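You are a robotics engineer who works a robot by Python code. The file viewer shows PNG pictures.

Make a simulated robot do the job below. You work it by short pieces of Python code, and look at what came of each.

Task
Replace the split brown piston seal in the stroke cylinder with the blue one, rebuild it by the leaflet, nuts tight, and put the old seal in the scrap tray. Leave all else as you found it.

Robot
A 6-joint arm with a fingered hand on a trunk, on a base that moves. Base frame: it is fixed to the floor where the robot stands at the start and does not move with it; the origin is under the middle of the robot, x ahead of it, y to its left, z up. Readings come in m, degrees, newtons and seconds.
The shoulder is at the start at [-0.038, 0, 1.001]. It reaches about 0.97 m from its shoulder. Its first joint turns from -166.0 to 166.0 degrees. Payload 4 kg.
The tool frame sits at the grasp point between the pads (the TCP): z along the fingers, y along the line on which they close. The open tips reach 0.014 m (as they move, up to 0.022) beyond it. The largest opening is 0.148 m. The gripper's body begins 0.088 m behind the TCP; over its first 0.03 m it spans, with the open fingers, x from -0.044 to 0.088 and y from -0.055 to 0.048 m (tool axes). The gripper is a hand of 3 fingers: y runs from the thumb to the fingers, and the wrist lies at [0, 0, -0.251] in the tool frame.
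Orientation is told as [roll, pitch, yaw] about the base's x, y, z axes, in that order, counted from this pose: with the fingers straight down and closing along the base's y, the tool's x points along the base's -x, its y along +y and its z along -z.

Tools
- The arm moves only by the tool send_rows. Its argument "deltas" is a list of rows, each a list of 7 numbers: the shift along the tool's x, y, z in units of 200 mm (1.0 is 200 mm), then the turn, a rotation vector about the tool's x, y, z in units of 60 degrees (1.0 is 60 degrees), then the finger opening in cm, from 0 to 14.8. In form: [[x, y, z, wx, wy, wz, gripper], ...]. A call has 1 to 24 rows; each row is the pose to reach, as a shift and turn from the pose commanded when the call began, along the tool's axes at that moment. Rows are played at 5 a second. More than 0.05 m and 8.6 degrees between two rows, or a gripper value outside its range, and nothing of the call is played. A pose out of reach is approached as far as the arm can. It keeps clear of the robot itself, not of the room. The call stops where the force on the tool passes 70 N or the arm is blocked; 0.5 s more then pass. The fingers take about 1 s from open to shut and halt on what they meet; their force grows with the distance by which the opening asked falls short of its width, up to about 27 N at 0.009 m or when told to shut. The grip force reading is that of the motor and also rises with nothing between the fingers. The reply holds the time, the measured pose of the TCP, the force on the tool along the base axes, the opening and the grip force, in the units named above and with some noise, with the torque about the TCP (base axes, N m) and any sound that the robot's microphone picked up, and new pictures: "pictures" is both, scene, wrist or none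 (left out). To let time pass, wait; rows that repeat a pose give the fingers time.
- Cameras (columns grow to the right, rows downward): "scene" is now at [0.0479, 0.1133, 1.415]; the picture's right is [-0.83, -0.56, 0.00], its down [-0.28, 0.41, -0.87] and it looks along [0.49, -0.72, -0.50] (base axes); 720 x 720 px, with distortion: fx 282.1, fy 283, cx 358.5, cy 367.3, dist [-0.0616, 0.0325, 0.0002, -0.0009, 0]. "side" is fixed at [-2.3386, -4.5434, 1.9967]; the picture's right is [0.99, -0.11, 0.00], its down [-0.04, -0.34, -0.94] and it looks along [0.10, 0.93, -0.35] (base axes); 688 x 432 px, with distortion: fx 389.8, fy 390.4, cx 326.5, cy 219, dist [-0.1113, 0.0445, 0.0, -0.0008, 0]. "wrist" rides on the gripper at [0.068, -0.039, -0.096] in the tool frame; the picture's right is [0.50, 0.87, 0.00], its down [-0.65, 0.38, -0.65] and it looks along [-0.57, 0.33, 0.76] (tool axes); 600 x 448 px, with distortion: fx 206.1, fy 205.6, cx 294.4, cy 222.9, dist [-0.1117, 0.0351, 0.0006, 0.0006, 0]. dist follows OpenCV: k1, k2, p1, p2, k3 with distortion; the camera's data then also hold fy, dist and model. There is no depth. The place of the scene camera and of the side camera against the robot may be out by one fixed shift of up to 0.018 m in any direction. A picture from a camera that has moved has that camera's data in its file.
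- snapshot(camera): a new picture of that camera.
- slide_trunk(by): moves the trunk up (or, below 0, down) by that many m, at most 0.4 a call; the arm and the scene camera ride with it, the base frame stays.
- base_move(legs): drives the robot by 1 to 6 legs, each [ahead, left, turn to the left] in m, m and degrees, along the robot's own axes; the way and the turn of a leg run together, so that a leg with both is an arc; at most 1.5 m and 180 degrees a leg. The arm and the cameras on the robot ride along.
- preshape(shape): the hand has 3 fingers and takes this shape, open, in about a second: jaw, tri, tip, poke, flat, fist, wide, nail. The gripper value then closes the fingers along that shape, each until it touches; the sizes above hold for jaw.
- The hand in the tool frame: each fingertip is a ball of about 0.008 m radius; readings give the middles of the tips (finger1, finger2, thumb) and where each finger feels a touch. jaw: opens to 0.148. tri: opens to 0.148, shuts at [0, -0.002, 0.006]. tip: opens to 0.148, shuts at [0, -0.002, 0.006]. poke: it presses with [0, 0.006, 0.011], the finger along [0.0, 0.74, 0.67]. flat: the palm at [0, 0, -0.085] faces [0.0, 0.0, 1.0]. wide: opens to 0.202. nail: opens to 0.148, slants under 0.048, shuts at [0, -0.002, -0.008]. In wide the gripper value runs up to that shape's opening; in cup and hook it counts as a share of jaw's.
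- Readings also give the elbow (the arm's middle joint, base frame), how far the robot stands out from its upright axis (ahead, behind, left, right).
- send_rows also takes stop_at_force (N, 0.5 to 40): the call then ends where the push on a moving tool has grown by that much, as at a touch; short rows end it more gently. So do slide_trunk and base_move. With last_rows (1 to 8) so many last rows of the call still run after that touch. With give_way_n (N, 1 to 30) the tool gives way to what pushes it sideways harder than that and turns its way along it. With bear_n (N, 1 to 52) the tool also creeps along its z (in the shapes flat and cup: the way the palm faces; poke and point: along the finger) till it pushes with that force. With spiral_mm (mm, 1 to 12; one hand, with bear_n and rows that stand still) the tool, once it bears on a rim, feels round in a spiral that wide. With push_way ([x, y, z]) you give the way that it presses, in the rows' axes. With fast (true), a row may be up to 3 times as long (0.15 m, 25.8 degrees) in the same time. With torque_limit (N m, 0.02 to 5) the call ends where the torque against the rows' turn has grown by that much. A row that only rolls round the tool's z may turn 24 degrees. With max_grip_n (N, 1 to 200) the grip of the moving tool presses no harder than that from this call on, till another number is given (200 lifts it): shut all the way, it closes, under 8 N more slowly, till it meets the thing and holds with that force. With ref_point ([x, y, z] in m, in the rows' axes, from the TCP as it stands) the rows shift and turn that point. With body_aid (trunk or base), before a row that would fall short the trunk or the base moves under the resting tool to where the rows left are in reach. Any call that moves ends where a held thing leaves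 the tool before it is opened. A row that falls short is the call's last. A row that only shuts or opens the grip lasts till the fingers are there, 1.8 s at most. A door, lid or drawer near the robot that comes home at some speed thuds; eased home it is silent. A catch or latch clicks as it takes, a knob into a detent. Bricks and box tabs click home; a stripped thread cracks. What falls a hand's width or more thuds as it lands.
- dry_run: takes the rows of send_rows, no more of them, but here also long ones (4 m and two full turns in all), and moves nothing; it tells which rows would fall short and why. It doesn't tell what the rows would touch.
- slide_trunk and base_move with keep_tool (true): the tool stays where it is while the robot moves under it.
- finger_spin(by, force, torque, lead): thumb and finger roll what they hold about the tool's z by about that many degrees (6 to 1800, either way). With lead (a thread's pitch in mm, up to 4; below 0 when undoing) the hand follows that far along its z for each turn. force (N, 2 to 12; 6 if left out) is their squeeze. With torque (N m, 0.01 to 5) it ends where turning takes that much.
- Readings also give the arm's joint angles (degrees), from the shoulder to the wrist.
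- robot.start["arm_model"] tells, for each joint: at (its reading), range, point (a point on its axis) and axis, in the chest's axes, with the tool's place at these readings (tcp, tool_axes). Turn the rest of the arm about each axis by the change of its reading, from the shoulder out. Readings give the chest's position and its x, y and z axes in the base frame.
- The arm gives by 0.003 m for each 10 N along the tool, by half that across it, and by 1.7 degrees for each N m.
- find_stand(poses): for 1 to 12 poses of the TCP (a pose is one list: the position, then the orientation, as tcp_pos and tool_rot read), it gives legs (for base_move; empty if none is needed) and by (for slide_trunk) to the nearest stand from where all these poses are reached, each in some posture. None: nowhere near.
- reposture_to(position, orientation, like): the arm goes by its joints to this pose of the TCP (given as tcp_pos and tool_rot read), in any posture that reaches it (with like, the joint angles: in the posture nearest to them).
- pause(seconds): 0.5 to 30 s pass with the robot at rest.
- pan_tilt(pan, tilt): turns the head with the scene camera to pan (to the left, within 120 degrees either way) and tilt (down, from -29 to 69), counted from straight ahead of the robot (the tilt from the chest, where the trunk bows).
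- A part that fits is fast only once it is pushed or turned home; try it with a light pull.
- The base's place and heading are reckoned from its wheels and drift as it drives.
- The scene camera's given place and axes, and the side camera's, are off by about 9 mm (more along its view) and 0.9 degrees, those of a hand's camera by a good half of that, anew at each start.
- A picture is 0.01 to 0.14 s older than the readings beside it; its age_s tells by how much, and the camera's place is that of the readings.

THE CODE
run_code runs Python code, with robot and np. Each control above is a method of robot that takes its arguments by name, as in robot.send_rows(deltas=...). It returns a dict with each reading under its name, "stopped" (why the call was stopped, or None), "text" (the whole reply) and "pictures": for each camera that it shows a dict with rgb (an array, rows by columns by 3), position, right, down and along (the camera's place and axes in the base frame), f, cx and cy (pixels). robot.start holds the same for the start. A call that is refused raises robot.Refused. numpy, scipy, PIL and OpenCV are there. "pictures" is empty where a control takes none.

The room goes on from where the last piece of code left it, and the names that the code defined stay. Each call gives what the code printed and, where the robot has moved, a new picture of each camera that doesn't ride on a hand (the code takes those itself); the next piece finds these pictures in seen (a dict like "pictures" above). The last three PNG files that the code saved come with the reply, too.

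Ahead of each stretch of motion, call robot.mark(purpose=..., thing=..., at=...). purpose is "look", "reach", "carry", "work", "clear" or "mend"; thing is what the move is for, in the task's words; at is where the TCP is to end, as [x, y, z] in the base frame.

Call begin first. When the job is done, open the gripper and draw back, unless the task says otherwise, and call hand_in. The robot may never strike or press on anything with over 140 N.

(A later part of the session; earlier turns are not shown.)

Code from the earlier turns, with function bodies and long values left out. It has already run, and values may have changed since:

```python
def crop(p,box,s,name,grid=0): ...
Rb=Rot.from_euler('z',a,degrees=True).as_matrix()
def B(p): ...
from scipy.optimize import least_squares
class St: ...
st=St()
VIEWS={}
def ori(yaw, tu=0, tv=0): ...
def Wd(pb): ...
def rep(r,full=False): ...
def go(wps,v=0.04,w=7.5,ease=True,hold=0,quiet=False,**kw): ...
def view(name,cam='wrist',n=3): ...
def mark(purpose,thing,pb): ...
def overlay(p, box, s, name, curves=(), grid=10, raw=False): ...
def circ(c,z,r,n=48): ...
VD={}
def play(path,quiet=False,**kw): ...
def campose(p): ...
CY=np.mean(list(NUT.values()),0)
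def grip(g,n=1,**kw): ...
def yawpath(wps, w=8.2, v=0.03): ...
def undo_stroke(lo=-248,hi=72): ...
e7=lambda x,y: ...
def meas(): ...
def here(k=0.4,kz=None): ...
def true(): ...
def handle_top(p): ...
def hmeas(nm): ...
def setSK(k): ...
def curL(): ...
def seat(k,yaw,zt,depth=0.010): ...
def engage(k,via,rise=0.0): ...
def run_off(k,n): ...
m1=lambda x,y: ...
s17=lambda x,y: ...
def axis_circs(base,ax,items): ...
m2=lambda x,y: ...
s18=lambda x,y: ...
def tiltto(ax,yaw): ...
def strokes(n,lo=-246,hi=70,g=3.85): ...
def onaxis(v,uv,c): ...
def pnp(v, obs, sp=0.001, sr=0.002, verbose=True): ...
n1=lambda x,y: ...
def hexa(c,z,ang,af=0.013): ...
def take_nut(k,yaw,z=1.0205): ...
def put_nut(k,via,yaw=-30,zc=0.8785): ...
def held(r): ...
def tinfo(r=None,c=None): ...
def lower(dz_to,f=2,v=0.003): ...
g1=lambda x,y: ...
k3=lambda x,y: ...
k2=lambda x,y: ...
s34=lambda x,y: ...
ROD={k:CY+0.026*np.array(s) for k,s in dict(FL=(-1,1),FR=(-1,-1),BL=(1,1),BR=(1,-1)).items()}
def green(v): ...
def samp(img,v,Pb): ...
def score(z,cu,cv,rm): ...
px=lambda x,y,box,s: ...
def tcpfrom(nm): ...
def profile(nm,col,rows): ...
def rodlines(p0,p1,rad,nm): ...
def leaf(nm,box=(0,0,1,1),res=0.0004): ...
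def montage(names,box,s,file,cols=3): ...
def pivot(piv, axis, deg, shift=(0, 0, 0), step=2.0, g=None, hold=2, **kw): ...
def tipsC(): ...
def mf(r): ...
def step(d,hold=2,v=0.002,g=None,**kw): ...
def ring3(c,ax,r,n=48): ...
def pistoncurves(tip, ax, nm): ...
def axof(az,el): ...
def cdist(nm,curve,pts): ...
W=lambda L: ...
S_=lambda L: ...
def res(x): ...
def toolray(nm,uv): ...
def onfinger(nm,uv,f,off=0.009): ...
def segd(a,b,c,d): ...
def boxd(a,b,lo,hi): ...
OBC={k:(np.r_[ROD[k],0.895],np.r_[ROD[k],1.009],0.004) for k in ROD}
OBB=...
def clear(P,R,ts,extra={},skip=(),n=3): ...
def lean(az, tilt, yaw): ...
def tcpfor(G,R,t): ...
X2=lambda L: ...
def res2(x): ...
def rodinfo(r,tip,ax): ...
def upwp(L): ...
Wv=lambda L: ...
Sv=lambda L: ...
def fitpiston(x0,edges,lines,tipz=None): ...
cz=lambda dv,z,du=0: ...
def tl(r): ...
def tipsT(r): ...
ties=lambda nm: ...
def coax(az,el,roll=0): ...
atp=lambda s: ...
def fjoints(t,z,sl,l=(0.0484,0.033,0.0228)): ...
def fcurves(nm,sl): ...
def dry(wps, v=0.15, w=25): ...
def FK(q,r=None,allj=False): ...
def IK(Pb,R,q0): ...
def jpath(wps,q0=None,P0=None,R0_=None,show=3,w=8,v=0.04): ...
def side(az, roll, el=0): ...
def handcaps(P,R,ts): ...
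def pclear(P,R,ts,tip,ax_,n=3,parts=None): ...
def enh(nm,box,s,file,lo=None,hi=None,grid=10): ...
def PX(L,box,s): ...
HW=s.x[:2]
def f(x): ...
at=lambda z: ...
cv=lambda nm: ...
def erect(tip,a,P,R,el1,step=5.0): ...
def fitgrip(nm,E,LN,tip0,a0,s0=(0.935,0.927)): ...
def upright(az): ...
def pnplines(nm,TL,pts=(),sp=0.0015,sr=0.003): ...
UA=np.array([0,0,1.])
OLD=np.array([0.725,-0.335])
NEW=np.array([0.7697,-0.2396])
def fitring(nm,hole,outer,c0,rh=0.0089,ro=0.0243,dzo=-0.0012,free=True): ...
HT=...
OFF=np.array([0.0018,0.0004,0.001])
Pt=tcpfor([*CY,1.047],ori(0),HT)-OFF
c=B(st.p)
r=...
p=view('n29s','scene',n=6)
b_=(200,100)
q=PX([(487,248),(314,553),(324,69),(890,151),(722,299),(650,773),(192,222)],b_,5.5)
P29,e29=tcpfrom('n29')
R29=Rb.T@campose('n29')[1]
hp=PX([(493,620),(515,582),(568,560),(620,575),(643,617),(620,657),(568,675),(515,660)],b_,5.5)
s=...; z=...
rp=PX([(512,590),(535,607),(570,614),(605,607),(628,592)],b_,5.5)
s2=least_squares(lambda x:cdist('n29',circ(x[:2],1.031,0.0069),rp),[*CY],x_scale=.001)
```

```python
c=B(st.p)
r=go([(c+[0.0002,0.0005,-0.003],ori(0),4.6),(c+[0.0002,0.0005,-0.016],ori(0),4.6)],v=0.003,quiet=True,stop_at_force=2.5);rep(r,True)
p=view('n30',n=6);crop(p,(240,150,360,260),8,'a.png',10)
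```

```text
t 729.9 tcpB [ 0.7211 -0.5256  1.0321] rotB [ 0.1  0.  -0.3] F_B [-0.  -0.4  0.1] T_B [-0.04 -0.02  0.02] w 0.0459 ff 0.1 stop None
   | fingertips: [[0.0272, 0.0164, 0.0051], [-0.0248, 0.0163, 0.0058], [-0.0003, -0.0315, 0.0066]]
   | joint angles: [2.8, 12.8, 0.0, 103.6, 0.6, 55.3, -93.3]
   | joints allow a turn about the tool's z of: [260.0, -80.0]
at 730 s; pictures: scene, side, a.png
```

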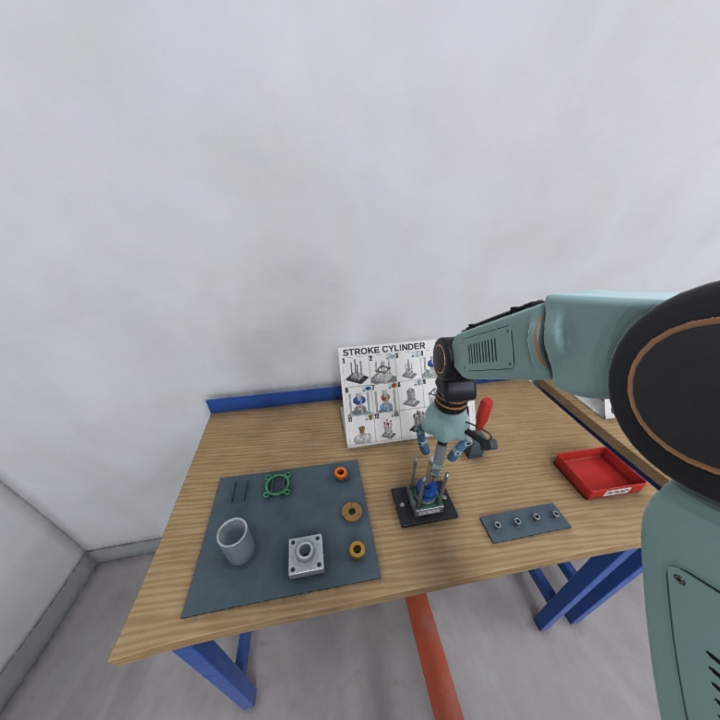

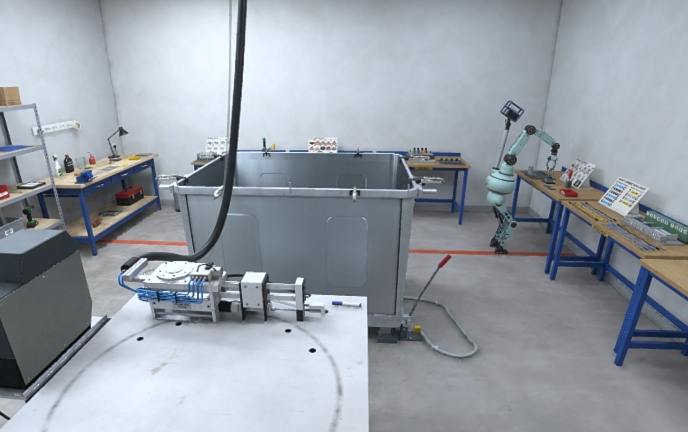

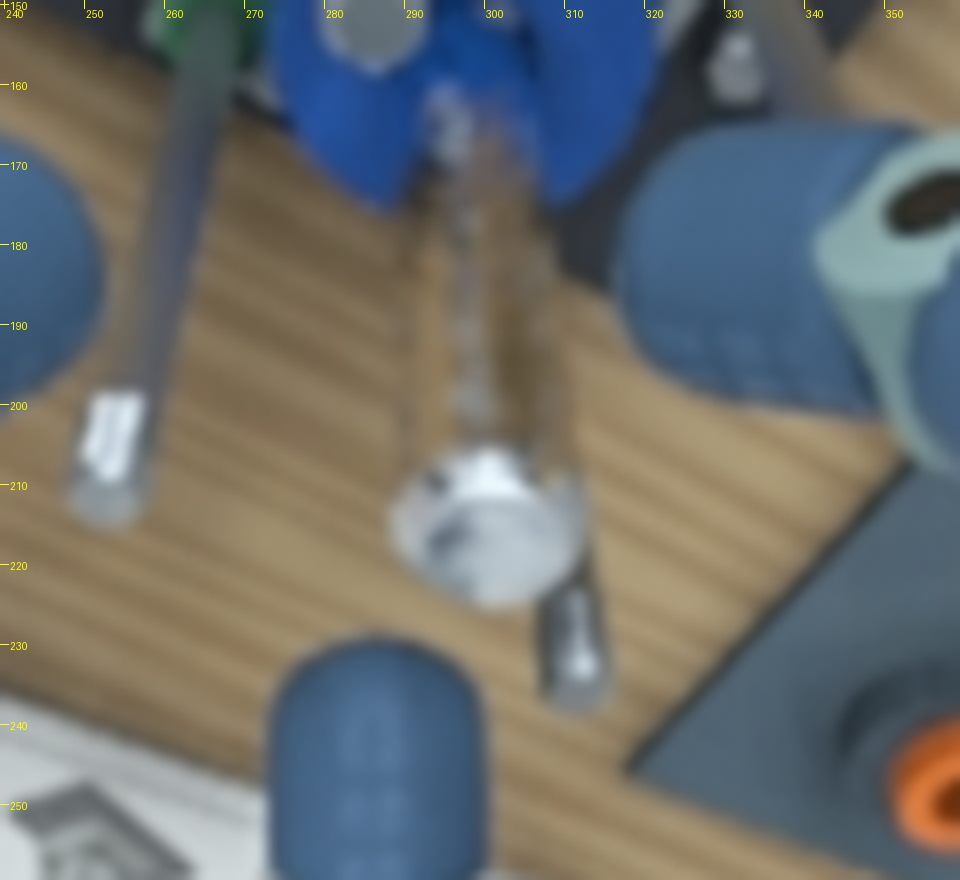

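```python
p=view('n30',n=10)
overlay('n30',(250,100,350,200),10,'a.png',[circ(CY,0.9353,0.0245),circ(CY,0.9283,0.0245)])
p=view('n30s','scene',n=10);VD['n30s']=VD.get('n5s',np.zeros(6))
montage(['n30s',[k for k in VIEWS if k=='n21s'][0]],(400,465,452,520),11,'b.png')
crop(VIEWS['n25'],(235,270,285,322),18,'c.png',10)
```

```text
at 730 s; pictures: a.png, b.png, c.png
```

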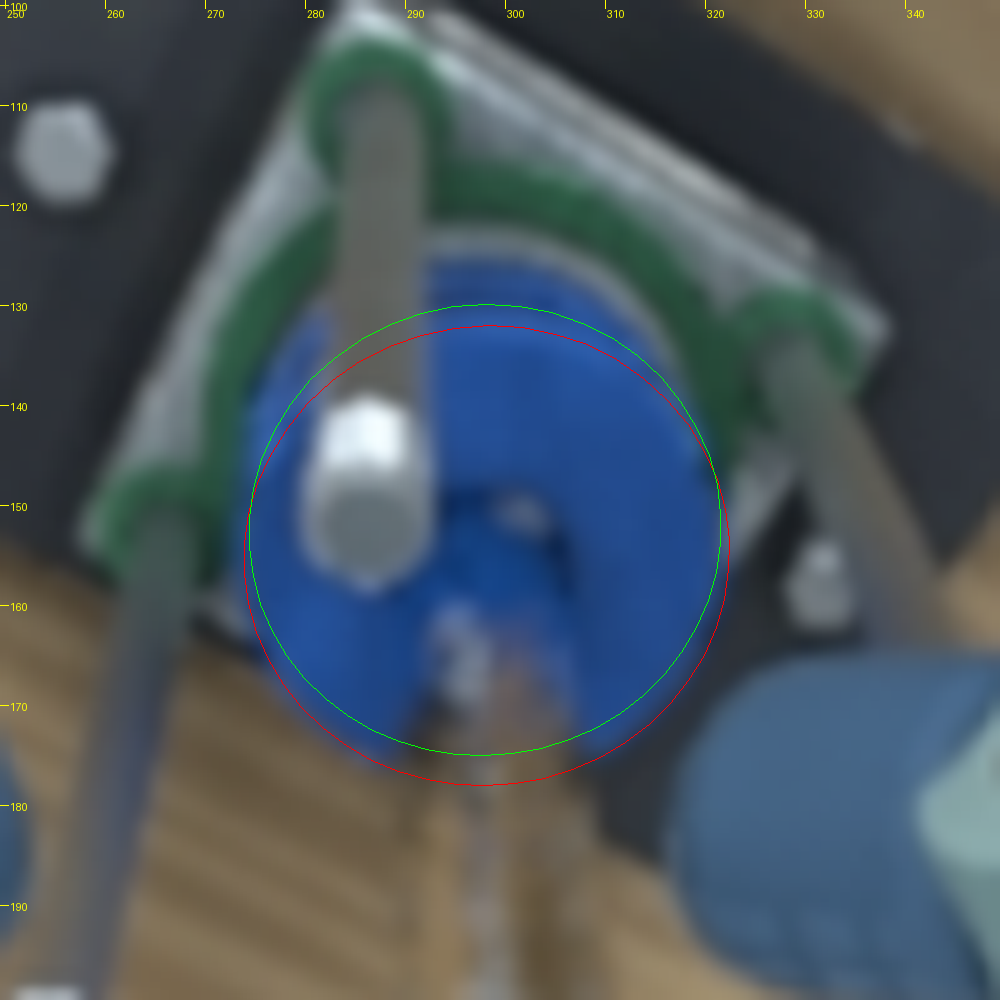

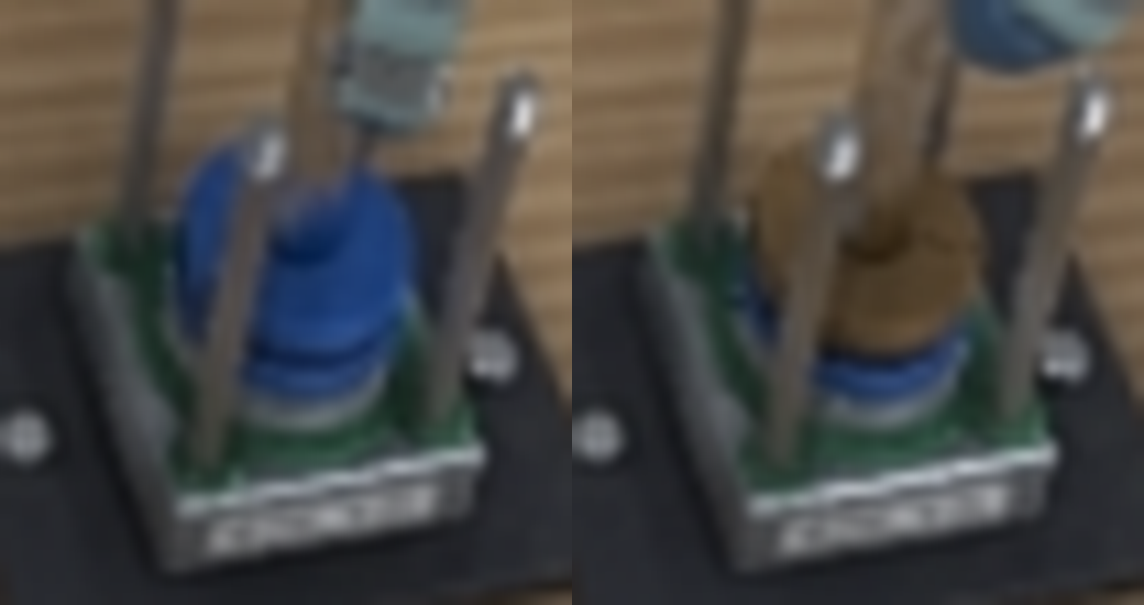

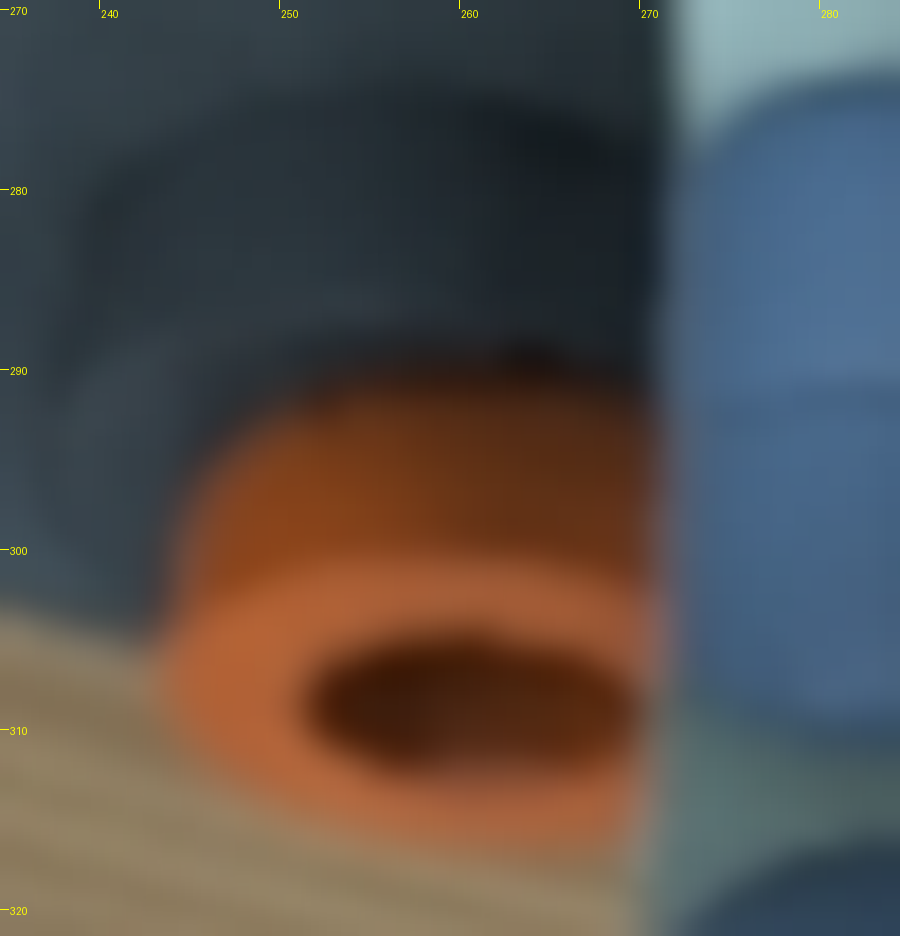

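```python
SHP='tip';OBC['bumper']=(np.array([*HW,0.80]),np.array([*HW,0.801]),0.001)
OBC['old']=(np.array([*OLD,0.851]),np.array([*OLD,0.852]),0.025)
STAND={'stand':(0.866,0.880,0.021),'bumper':(0.880,0.893,0.0156)}
# where the bumper lies
hp=PX([(852,790),(878,774),(903,788),(878,808)],(200,100),5.5)
s=least_squares(lambda x:cdist('n29',circ(x[:2],0.893,0.0089),hp),[*HW],x_scale=.001);print('n29',s.x)
hp=PX([(300,708),(350,650),(460,627),(580,655),(640,710),(560,772),(460,782),(350,760)],(235,270),18)
for z in (0.892,0.893,0.894):
    s=least_squares(lambda x:cdist('n25',circ(x[:2],z,x[2]),hp),[*HW,0.0089],x_scale=.001);print('n25',z,s.x)
BU=np.array([0.832,-0.3225]);tb=0.0245
for e in (18,22,26):
    R=coax(-90,-e);P=tcpfor([*BU,0.888],R,[0,0.5*tb,0.006]);print(e,P.round(4),clear(P,R,(0.034,)*3,n=3),pclear(P,R,(0.034,)*3,np.array([*BU,1.031]),UA,parts=STAND),pclear(P,R,(tb,)*3,np.array([*BU,1.031]),UA,parts=STAND))
    jpath([([0.76,-0.43,1.07],lean(90,15,0)),(P+[0,0.01,0.05],R),(P,R)])
```

```text
n29 [ 0.8286 -0.3213]
n25 0.892 [ 0.832  -0.3204  0.0088]
n25 0.893 [ 0.8301 -0.3212  0.0088]
n25 0.894 [ 0.8282 -0.3219  0.0087]
18 [ 0.832  -0.3206  0.9015] [(0.0089, 'f1mid', 'mat'), (0.0089, 'f2mid', 'mat'), (0.0119, 'f1mid', 'bench')] [(0.0007, 'f1dist', 'stand'), (0.0007, 'f2dist', 'stand'), (0.0305, 'thdist', 'bumper')] [(-0.0029, 'f1dist', 'bumper'), (-0.0029, 'f2dist', 'bumper'), (0.0215, 'thdist', 'bumper')]
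[ 0.76 -0.43  1.07] n 3 q [-16.  19.   0.  89. -18.  69. -67.] step 10 over 0 err 0.0 elbow [ 0.45 -0.46  1.43] wrist [ 0.76 -0.37  1.31]
[ 0.832 -0.311  0.952] n 8 q [-37.  84.   0.  12. -66. 118. -63.] step 26 over 3 err 3.1 elbow [ 0.55 -0.28  1.07] wrist [ 0.82 -0.07  1.03]
[ 0.832 -0.321  0.902] n 2 q [-36.  88.   0.  12. -64. 115. -60.] step 2 over 2 err 3.8 elbow [ 0.55 -0.28  1.05] wrist [ 0.82 -0.09  0.98]
22 [ 0.832  -0.3215  0.9016] [(0.0091, 'f1dist', 'mat'), (0.0091, 'f2dist', 'mat'), (0.0121, 'f1dist', 'bench')] [(0.0007, 'f1dist', 'stand'), (0.0007, 'f2dist', 'stand'), (0.0294, 'thdist', 'bumper')] [(-0.0029, 'f1dist', 'bumper'), (-0.0029, 'f2dist', 'bumper'), (0.0206, 'thdist', 'bumper')]
[ 0.76 -0.43  1.07] n 3 q [-16.  19.   0.  89. -18.  69. -67.] step 10 over 0 err 0.0 elbow [ 0.45 -0.46  1.43] wrist [ 0.76 -0.37  1.31]
[ 0.832 -0.312  0.952] n 7 q [-36.  83.   0.  12. -62. 117. -63.] step 32 over 2 err 0.6 elbow [ 0.55 -0.28  1.08] wrist [ 0.83 -0.08  1.05]
[ 0.832 -0.322  0.902] n 2 q [-35.  87.   0.  12. -61. 115. -60.] step 2 over 1 err 0.9 elbow [ 0.55 -0.29  1.05] wrist [ 0.83 -0.09  1.  ]
26 [ 0.832  -0.3225  0.9016] [(0.0092, 'f1dist', 'mat'), (0.0092, 'f2dist', 'mat'), (0.0122, 'f1dist', 'bench')] [(0.0008, 'f1dist', 'stand'), (0.0008, 'f2dist', 'stand'), (0.0284, 'thdist', 'bumper')] [(-0.0029, 'f1dist', 'bumper'), (-0.0029, 'f2dist', 'bumper'), (0.0195, 'thdist', 'bumper')]
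[ 0.76 -0.43  1.07] n 3 q [-16.  19.   0.  89. -18.  69. -67.] step 10 over 0 err 0.0 elbow [ 0.45 -0.46  1.43] wrist [ 0.76 -0.37  1.31]
[ 0.832 -0.312  0.952] n 7 q [-36.  75.   0.  25. -57. 112. -56.] step 22 over 0 err 0.0 elbow [ 0.56 -0.29  1.13] wrist [ 0.83 -0.09  1.06]
[ 0.832 -0.322  0.902] n 2 q [-35.  79.   0.  25. -56. 109. -53.] step 2 over 0 err 0.0 elbow [ 0.56 -0.29  1.1 ] wrist [ 0.83 -0.1   1.01]
at 730 s; pictures: none, as the robot has not moved
```

```python
OBC['piston']=(np.array([*CY,0.9]),np.array([*CY,1.024]),0.008)
def armclear(q,n=3):
    J=FK(q,allj=True)[2];o=[]
    for a,b,rr,nm in ((J[4],J[5],0.052,'fore'),(J[5],J[5]+1e-4,0.06,'wr'),(J[3],J[4],0.075,'elb')):
        for k,(c,d,r2) in OBC.items(): o.append((round(float(segd(a,b,c,d)-rr-r2),3),nm,k))
        for k,(lo,hi) in OBB.items(): o.append((round(float(boxd(a,b,lo,hi)-rr),3),nm,k))
    return sorted(o)[:n]
BU=np.array([0.8302,-0.3212]);OBC['barrel']=(np.array([0.683,-0.084,0.87]),np.array([0.683,-0.084,0.93]),0.034)
import io,contextlib
for az in (-84,-79,-74,90,100):
  for e in (17,21):
    R=coax(az,-e);P=tcpfor([*BU,0.888],R,[0,0.5*tb,0.006])
    with contextlib.redirect_stdout(io.StringIO()): q=jpath([([0.76,-0.43,1.07],ori(0 if az<0 else -100)),(P+[0,0,0.1],coax(az,-45)),(P,R)])
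    print(az,e,q.round(0),np.abs(B(FK(q)[0])-P).max().round(4),armclear(q),clear(P,R,(0.034,)*3,n=3)[2])
```

```text
-84 17 [-37.  79.   0.  32. -64. 109. -52.] 0.0 [(0.026, 'fore', 'barrel'), (0.036, 'wr', 'barrel'), (0.049, 'wr', 'mat')] (0.0115, 'f1mid', 'bench')
-84 21 [-36.  75.   0.  37. -60. 105. -50.] 0.0 [(0.041, 'fore', 'barrel'), (0.043, 'wr', 'barrel'), (0.065, 'wr', 'mat')] (0.0121, 'f1dist', 'bench')
-79 17 [-38.  74.   0.  45. -65. 103. -47.] 0.0 [(0.017, 'wr', 'barrel'), (0.018, 'fore', 'barrel'), (0.049, 'wr', 'mat')] (0.0115, 'f1mid', 'bench')
-79 21 [-37.  71.   0.  48. -62.  99. -47.] 0.0 [(0.026, 'wr', 'barrel'), (0.031, 'fore', 'barrel'), (0.065, 'wr', 'mat')] (0.0121, 'f1dist', 'bench')
-74 17 [-38.  69.   0.  54. -67.  98. -44.] 0.0 [(-0.002, 'wr', 'barrel'), (0.005, 'fore', 'barrel'), (0.049, 'wr', 'mat')] (0.0105, 'wrist', 'barrel')
-74 21 [-38.  67.   0.  56. -64.  94. -44.] 0.0 [(0.009, 'wr', 'barrel'), (0.017, 'fore', 'barrel'), (0.065, 'wr', 'mat')] (0.0121, 'f1dist', 'bench')
90 17 [ 5. 57.  0. 79. 76. 80. 36.] 0.0 [(-0.005, 'fore', 'BR'), (0.013, 'fore', 'piston'), (0.022, 'wr', 'BR')] (0.0115, 'f1mid', 'bench')
90 21 [ 5. 55.  0. 80. 74. 77. 37.] 0.0 [(0.002, 'fore', 'BR'), (0.018, 'fore', 'piston'), (0.02, 'wr', 'BR')] (0.0121, 'f1dist', 'bench')
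100 17 [ 5. 62.  0. 67. 68. 88. 41.] 0.0 [(0.013, 'fore', 'BR'), (0.025, 'fore', 'piston'), (0.032, 'wr', 'leaflet')] (0.0115, 'f1mid', 'bench')
100 21 [ 4. 60.  0. 68. 66. 85. 42.] 0.0 [(0.022, 'fore', 'BR'), (0.032, 'fore', 'piston'), (0.041, 'fore', 'BL')] (0.0121, 'f1dist', 'bench')
at 730 s; pictures: none, as the robot has not moved
```

```python
c=B(st.p);AZ=-83;Rk=coax(AZ,-18);OFF=np.array([0.0012,0.0003,0.001])
Pk=tcpfor([*BU,0.8905],Rk,[0,0.5*tb,0.006])-OFF
mark('reach','bumper',Pk)
r=go([(c+[0,0,0.028],ori(0),5.0),([0.765,-0.43,1.06],lean(AZ+180,22,3),5.4),(Pk+[-0.008,-0.005,0.075],lean(AZ+180,60,AZ+90),5.4),(Pk+[0,0,0.03],Rk,5.4)],v=0.022,w=7,quiet=True,hold=1);rep(r,True)
p=view('n31',n=10);overlay('n31',(250,120,400,270),7,'a.png',[circ(BU,0.893,0.0089),circ(BU,0.893,0.0156),circ(HW,0.880,0.021)])
```

```text
t 733.4 tcpB [ 0.8266 -0.3193  0.9324] rotB [-71.7   0.2   6.7] F_B [-0.4  0.3  0.6] T_B [0. 0. 0.] w 0.0529 ff 0.2 stop None
   | fingertips: [[0.0295, 0.0184, 0.0061], [-0.0294, 0.0179, 0.0055], [-0.0003, -0.0348, 0.0063]]
   | joint angles: [-37.1, 72.3, 0.0, 40.4, -62.6, 107.0, -50.5]
   | joints allow a turn about the tool's z of: [220.0, -120.0]
at 733 s; pictures: scene, side, a.png
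```

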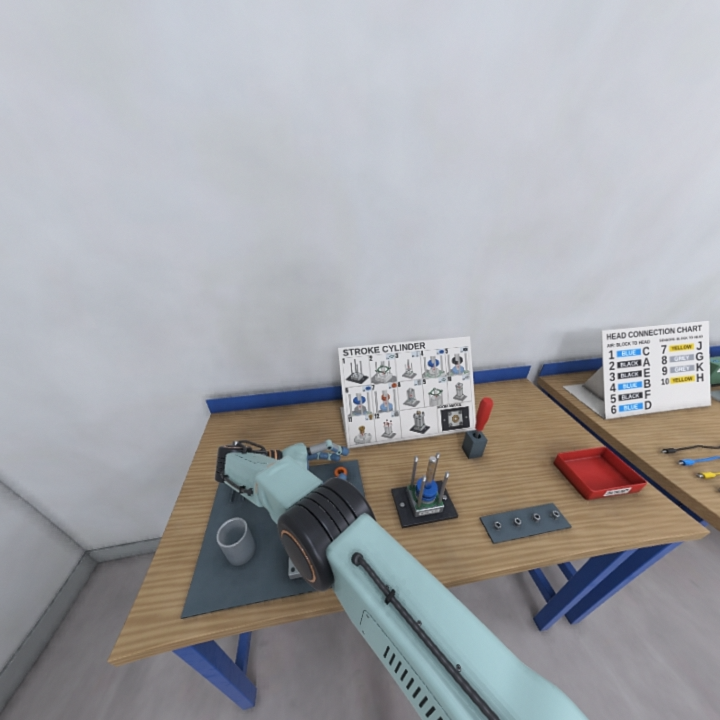

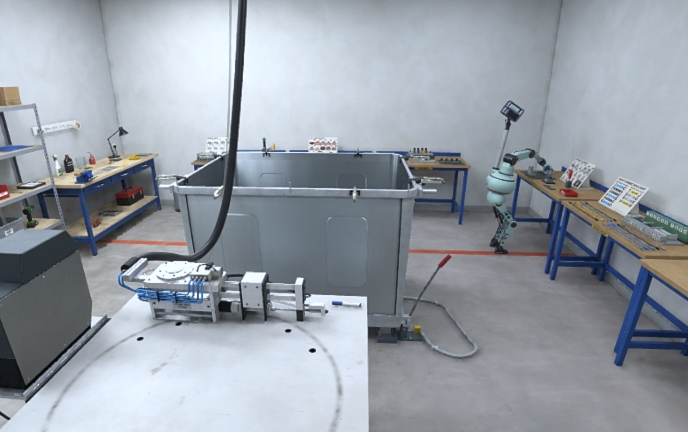

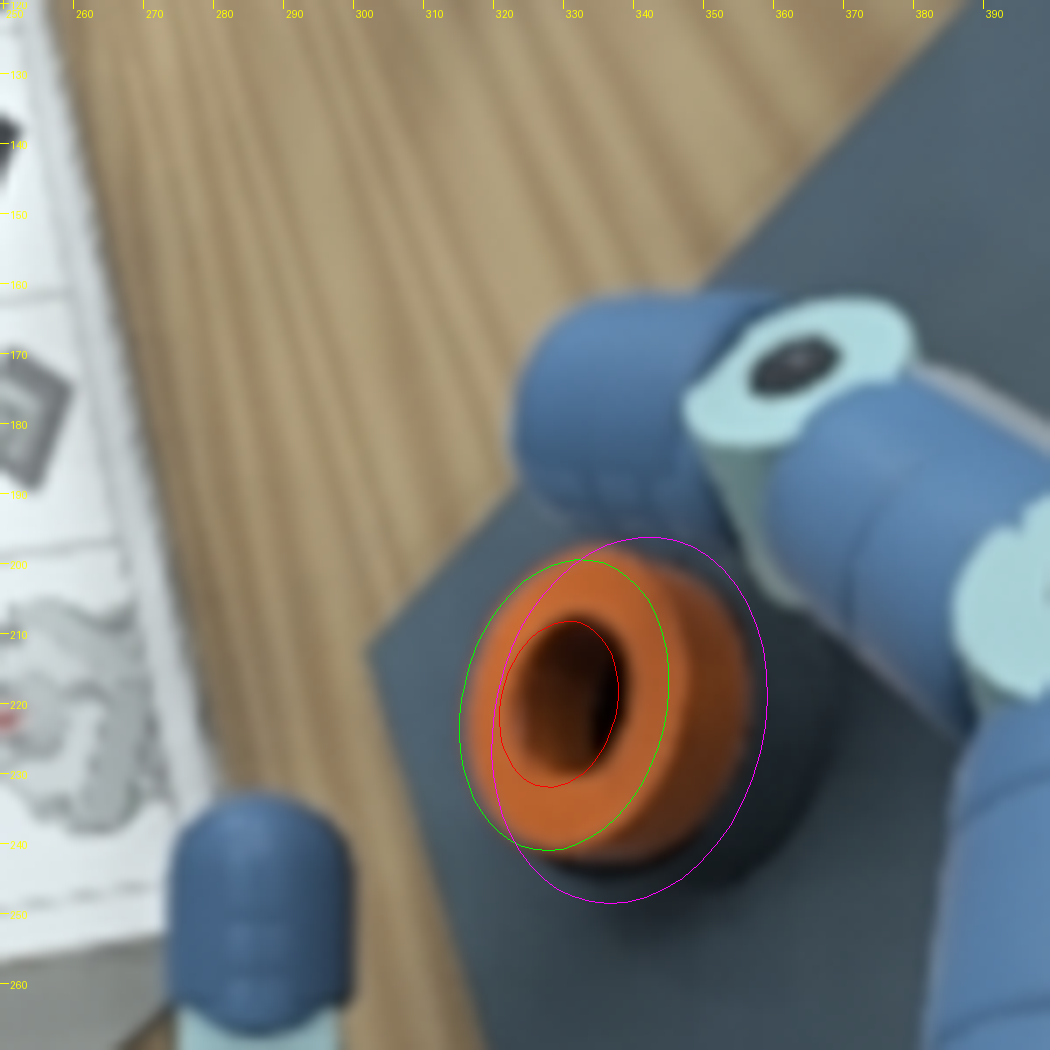

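```python
b_=(250,120)
pnp('n31',[('matBR',PX([(363,652)],b_,7)[0])]);P31=tcpfrom('n31')[0]
hp=PX([(518,705),(540,640),(580,613),(618,635),(630,685),(610,750),(570,777),(532,757)],b_,7);op=PX([(466,720),(490,620),(545,560),(595,543),(660,580),(688,670),(665,770),(600,845),(545,853),(490,815)],b_,7)
s=least_squares(lambda x:np.r_[cdist('n31',circ(x[:2],x[2],x[3]),hp),cdist('n31',circ(x[:2],x[2],x[4]),op),(x[2]-0.8925)/0.001,(x[3]-0.0088)/0.0003],[*BU,0.893,0.0088,0.016],x_scale=.001);print(s.x,np.abs(s.fun).mean(),'off',P31-B(st.p))
BU=s.x[:2];OFF=P31-B(st.p);zb=s.x[2]
Pk=tcpfor([*BU,zb-0.003],Rk,[0,0.5*tb,0.006])-OFF
r=go([(Pk+[0,0,0.0025],Rk,5.3)],v=0.005,quiet=True,stop_at_force=2.5,hold=1);rep(r);tinfo(r,BU)
```

```text
n31 dv [ 1.6 -1.  -0.1] [0.04 0.05 0.  ] res [[0.1, -0.1]]
[ 0.8262 -0.3208  0.8924  0.0086  0.0163] 0.28317294866848963 off [-0.0015 -0.0001 -0.0004]
t 735.2 tcpB [ 0.827  -0.3181  0.9042] rotB [-71.7   0.1   6.8] F_B [-0.1 -0.4 -0.4] T_B [ 0.   -0.01  0.04] w 0.0529 ff 0.0 stop None
   | joints allow a turn about the tool's z of: [220.0, -120.0]
   tip r 0.0275 az -178 z 0.8857
   tip r 0.0316 az   11 z 0.8862
   tip r 0.0150 az  -74 z 0.9361
at 735 s; pictures: scene, side
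```

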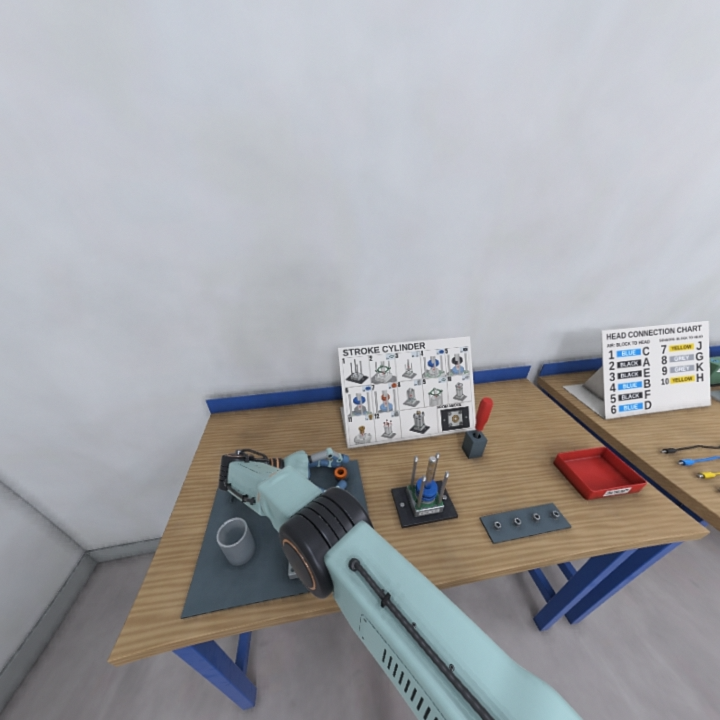

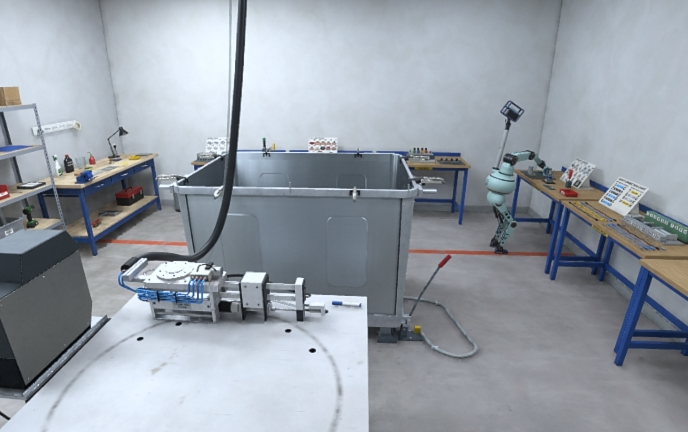

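```python
c=B(st.p)
r=play([(Wd(c+[0,0,dz]),Rk,g) for dz,g in [(0,4.8),(0,4.3),(-0.001,3.8),(-0.002,3.3),(-0.002,2.6)]],quiet=True,max_grip_n=4)
r=grip(2.6,1);rep(r,True);tinfo(r,BU)
p=view('n32',n=8);crop(p,(240,140,380,270),7.5,'a.png',10)
```

```text
t 742.2 tcpB [ 0.8268 -0.3174  0.9039] rotB [-71.7   0.1   6.8] F_B [ 0.7  0.1 -0.3] T_B [ 0.   -0.02  0.  ] w 0.0392 ff 3.4 stop None
   | mean force: [0.18, 0.4, -0.24]
   | fingertips: [[0.0213, 0.0113, 0.0051], [-0.0217, 0.0104, 0.0047], [-0.0005, -0.025, 0.0043]]
   | touch: [[0.0148, 0.0117, 0.0051], [-0.0148, 0.0108, 0.0056], -]
   | joint angles: [-37.0, 76.2, 0.0, 37.0, -62.5, 106.5, -50.0]
   | joints allow a turn about the tool's z of: [220.0, -120.0]
   tip r 0.0193 az -178 z 0.8924 | touch r 0.0128 az  179 z 0.8920
   tip r 0.0238 az   11 z 0.8933 | touch r 0.0169 az   10 z 0.8927
   tip r 0.0095 az  -67 z 0.9271
at 744 s; pictures: scene, side, a.png
```

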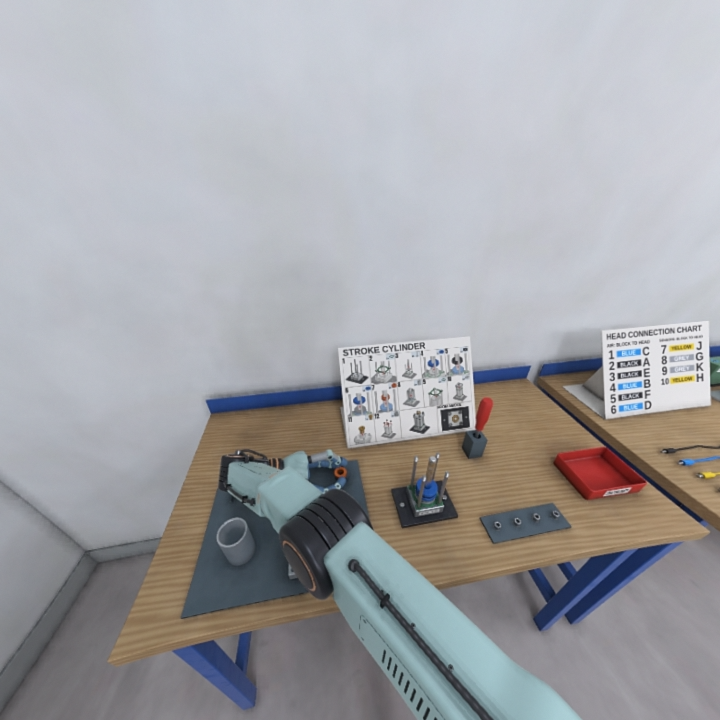

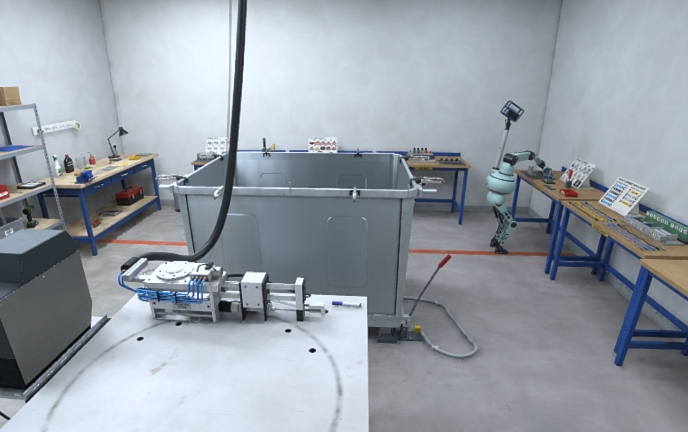

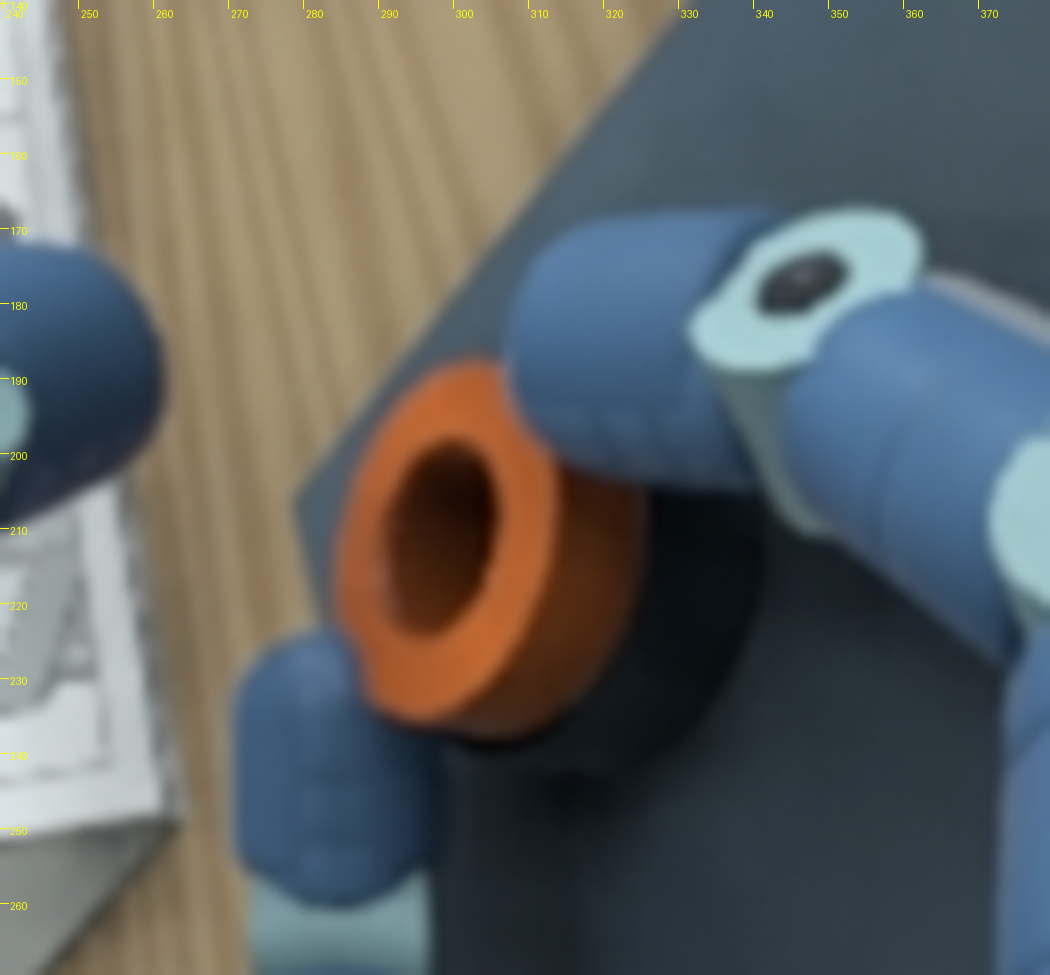

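```python
def fitbump(nm,hole,outer,c0,n0):
    # flat-face centre and normal, in tool axes; the pinch line passes through the ring's axis
    P=tcpfrom(nm)[0];R=Rb.T@campose(nm)[1];T=np.array(VIEWS[nm]['state']['fingertips']);m=(T[0]+T[1])/2
    e1=np.array([1.,0,0]);e2=np.cross(n0,e1)
    def f(x):
        n=n0+x[3]*e1+x[4]*e2;n/=np.linalg.norm(n);c=P+R@x[:3]
        return np.r_[cdist(nm,ring3(c,R@n,0.0087,90),hole),cdist(nm,ring3(c,R@n,0.0162,90),outer),(x[0]-m[0])/0.0007]
    s=least_squares(f,[*c0,1e-3,1e-3],x_scale=[.001]*3+[.01]*2,loss='soft_l1');n=n0+s.x[3]*e1+s.x[4]*e2;n/=np.linalg.norm(n);d=s.x[:3]-m
    print('centre',s.x[:3],'n',n,'n bench',R@n,'res',np.abs(s.fun).mean(),'face beyond pinch',d@n,'off axis',d-n*(d@n));return s.x[:3],n
b_=(240,140)
Rk_=Rb.T@Rk
cB,nB=fitbump('n32',PX([(383,560),(405,475),(450,437),(487,460),(498,515),(470,600),(425,637),(392,612)],b_,7.5),PX([(335,570),(360,470),(420,385),(475,358),(558,500),(540,610),(480,700),(425,724),(375,705)],b_,7.5),np.array([0,0.008,0.004]),Rk_.T@UA)
```

```text
centre [-0.0001  0.0103  0.0062] n [ 0.0101 -0.946  -0.3239] n bench [-0.0089  0.0106  0.9999] res 0.27552882492656655 face beyond pinch 5.802525732696576e-05 off axis [ 0.0001 -0.0005  0.0013]
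at 744 s; pictures: none, as the robot has not moved
```

```python
r=step([0,0,-0.0055],hold=2,v=0.0014);print(r['fingertips'],r.get('touch'));tinfo(r,BU)
p=view('n33',n=8);crop(p,(240,140,380,270),7.5,'a.png',10)
```

```text
d [ 0.   0.  -5.5] tcp [ 0.8247 -0.3171  0.8987] F [ 1.1 -0.7  3.2] mean [-0.01  0.06  2.13] T [-0.    0.02  0.  ] ff 4.3 [] 
[[0.0223, 0.0099, 0.004], [-0.0215, 0.0097, 0.0042], [-0.0005, -0.025, 0.0043]] [[0.0156, 0.01, 0.0024], [-0.0145, 0.0092, 0.0054], None]
   tip r 0.0224 az -180 z 0.8889 | touch r 0.0162 az  172 z 0.8893
   tip r 0.0217 az   13 z 0.8889 | touch r 0.0146 az   11 z 0.8890
   tip r 0.0086 az  -79 z 0.9219
at 748 s; pictures: scene, side, a.png
```

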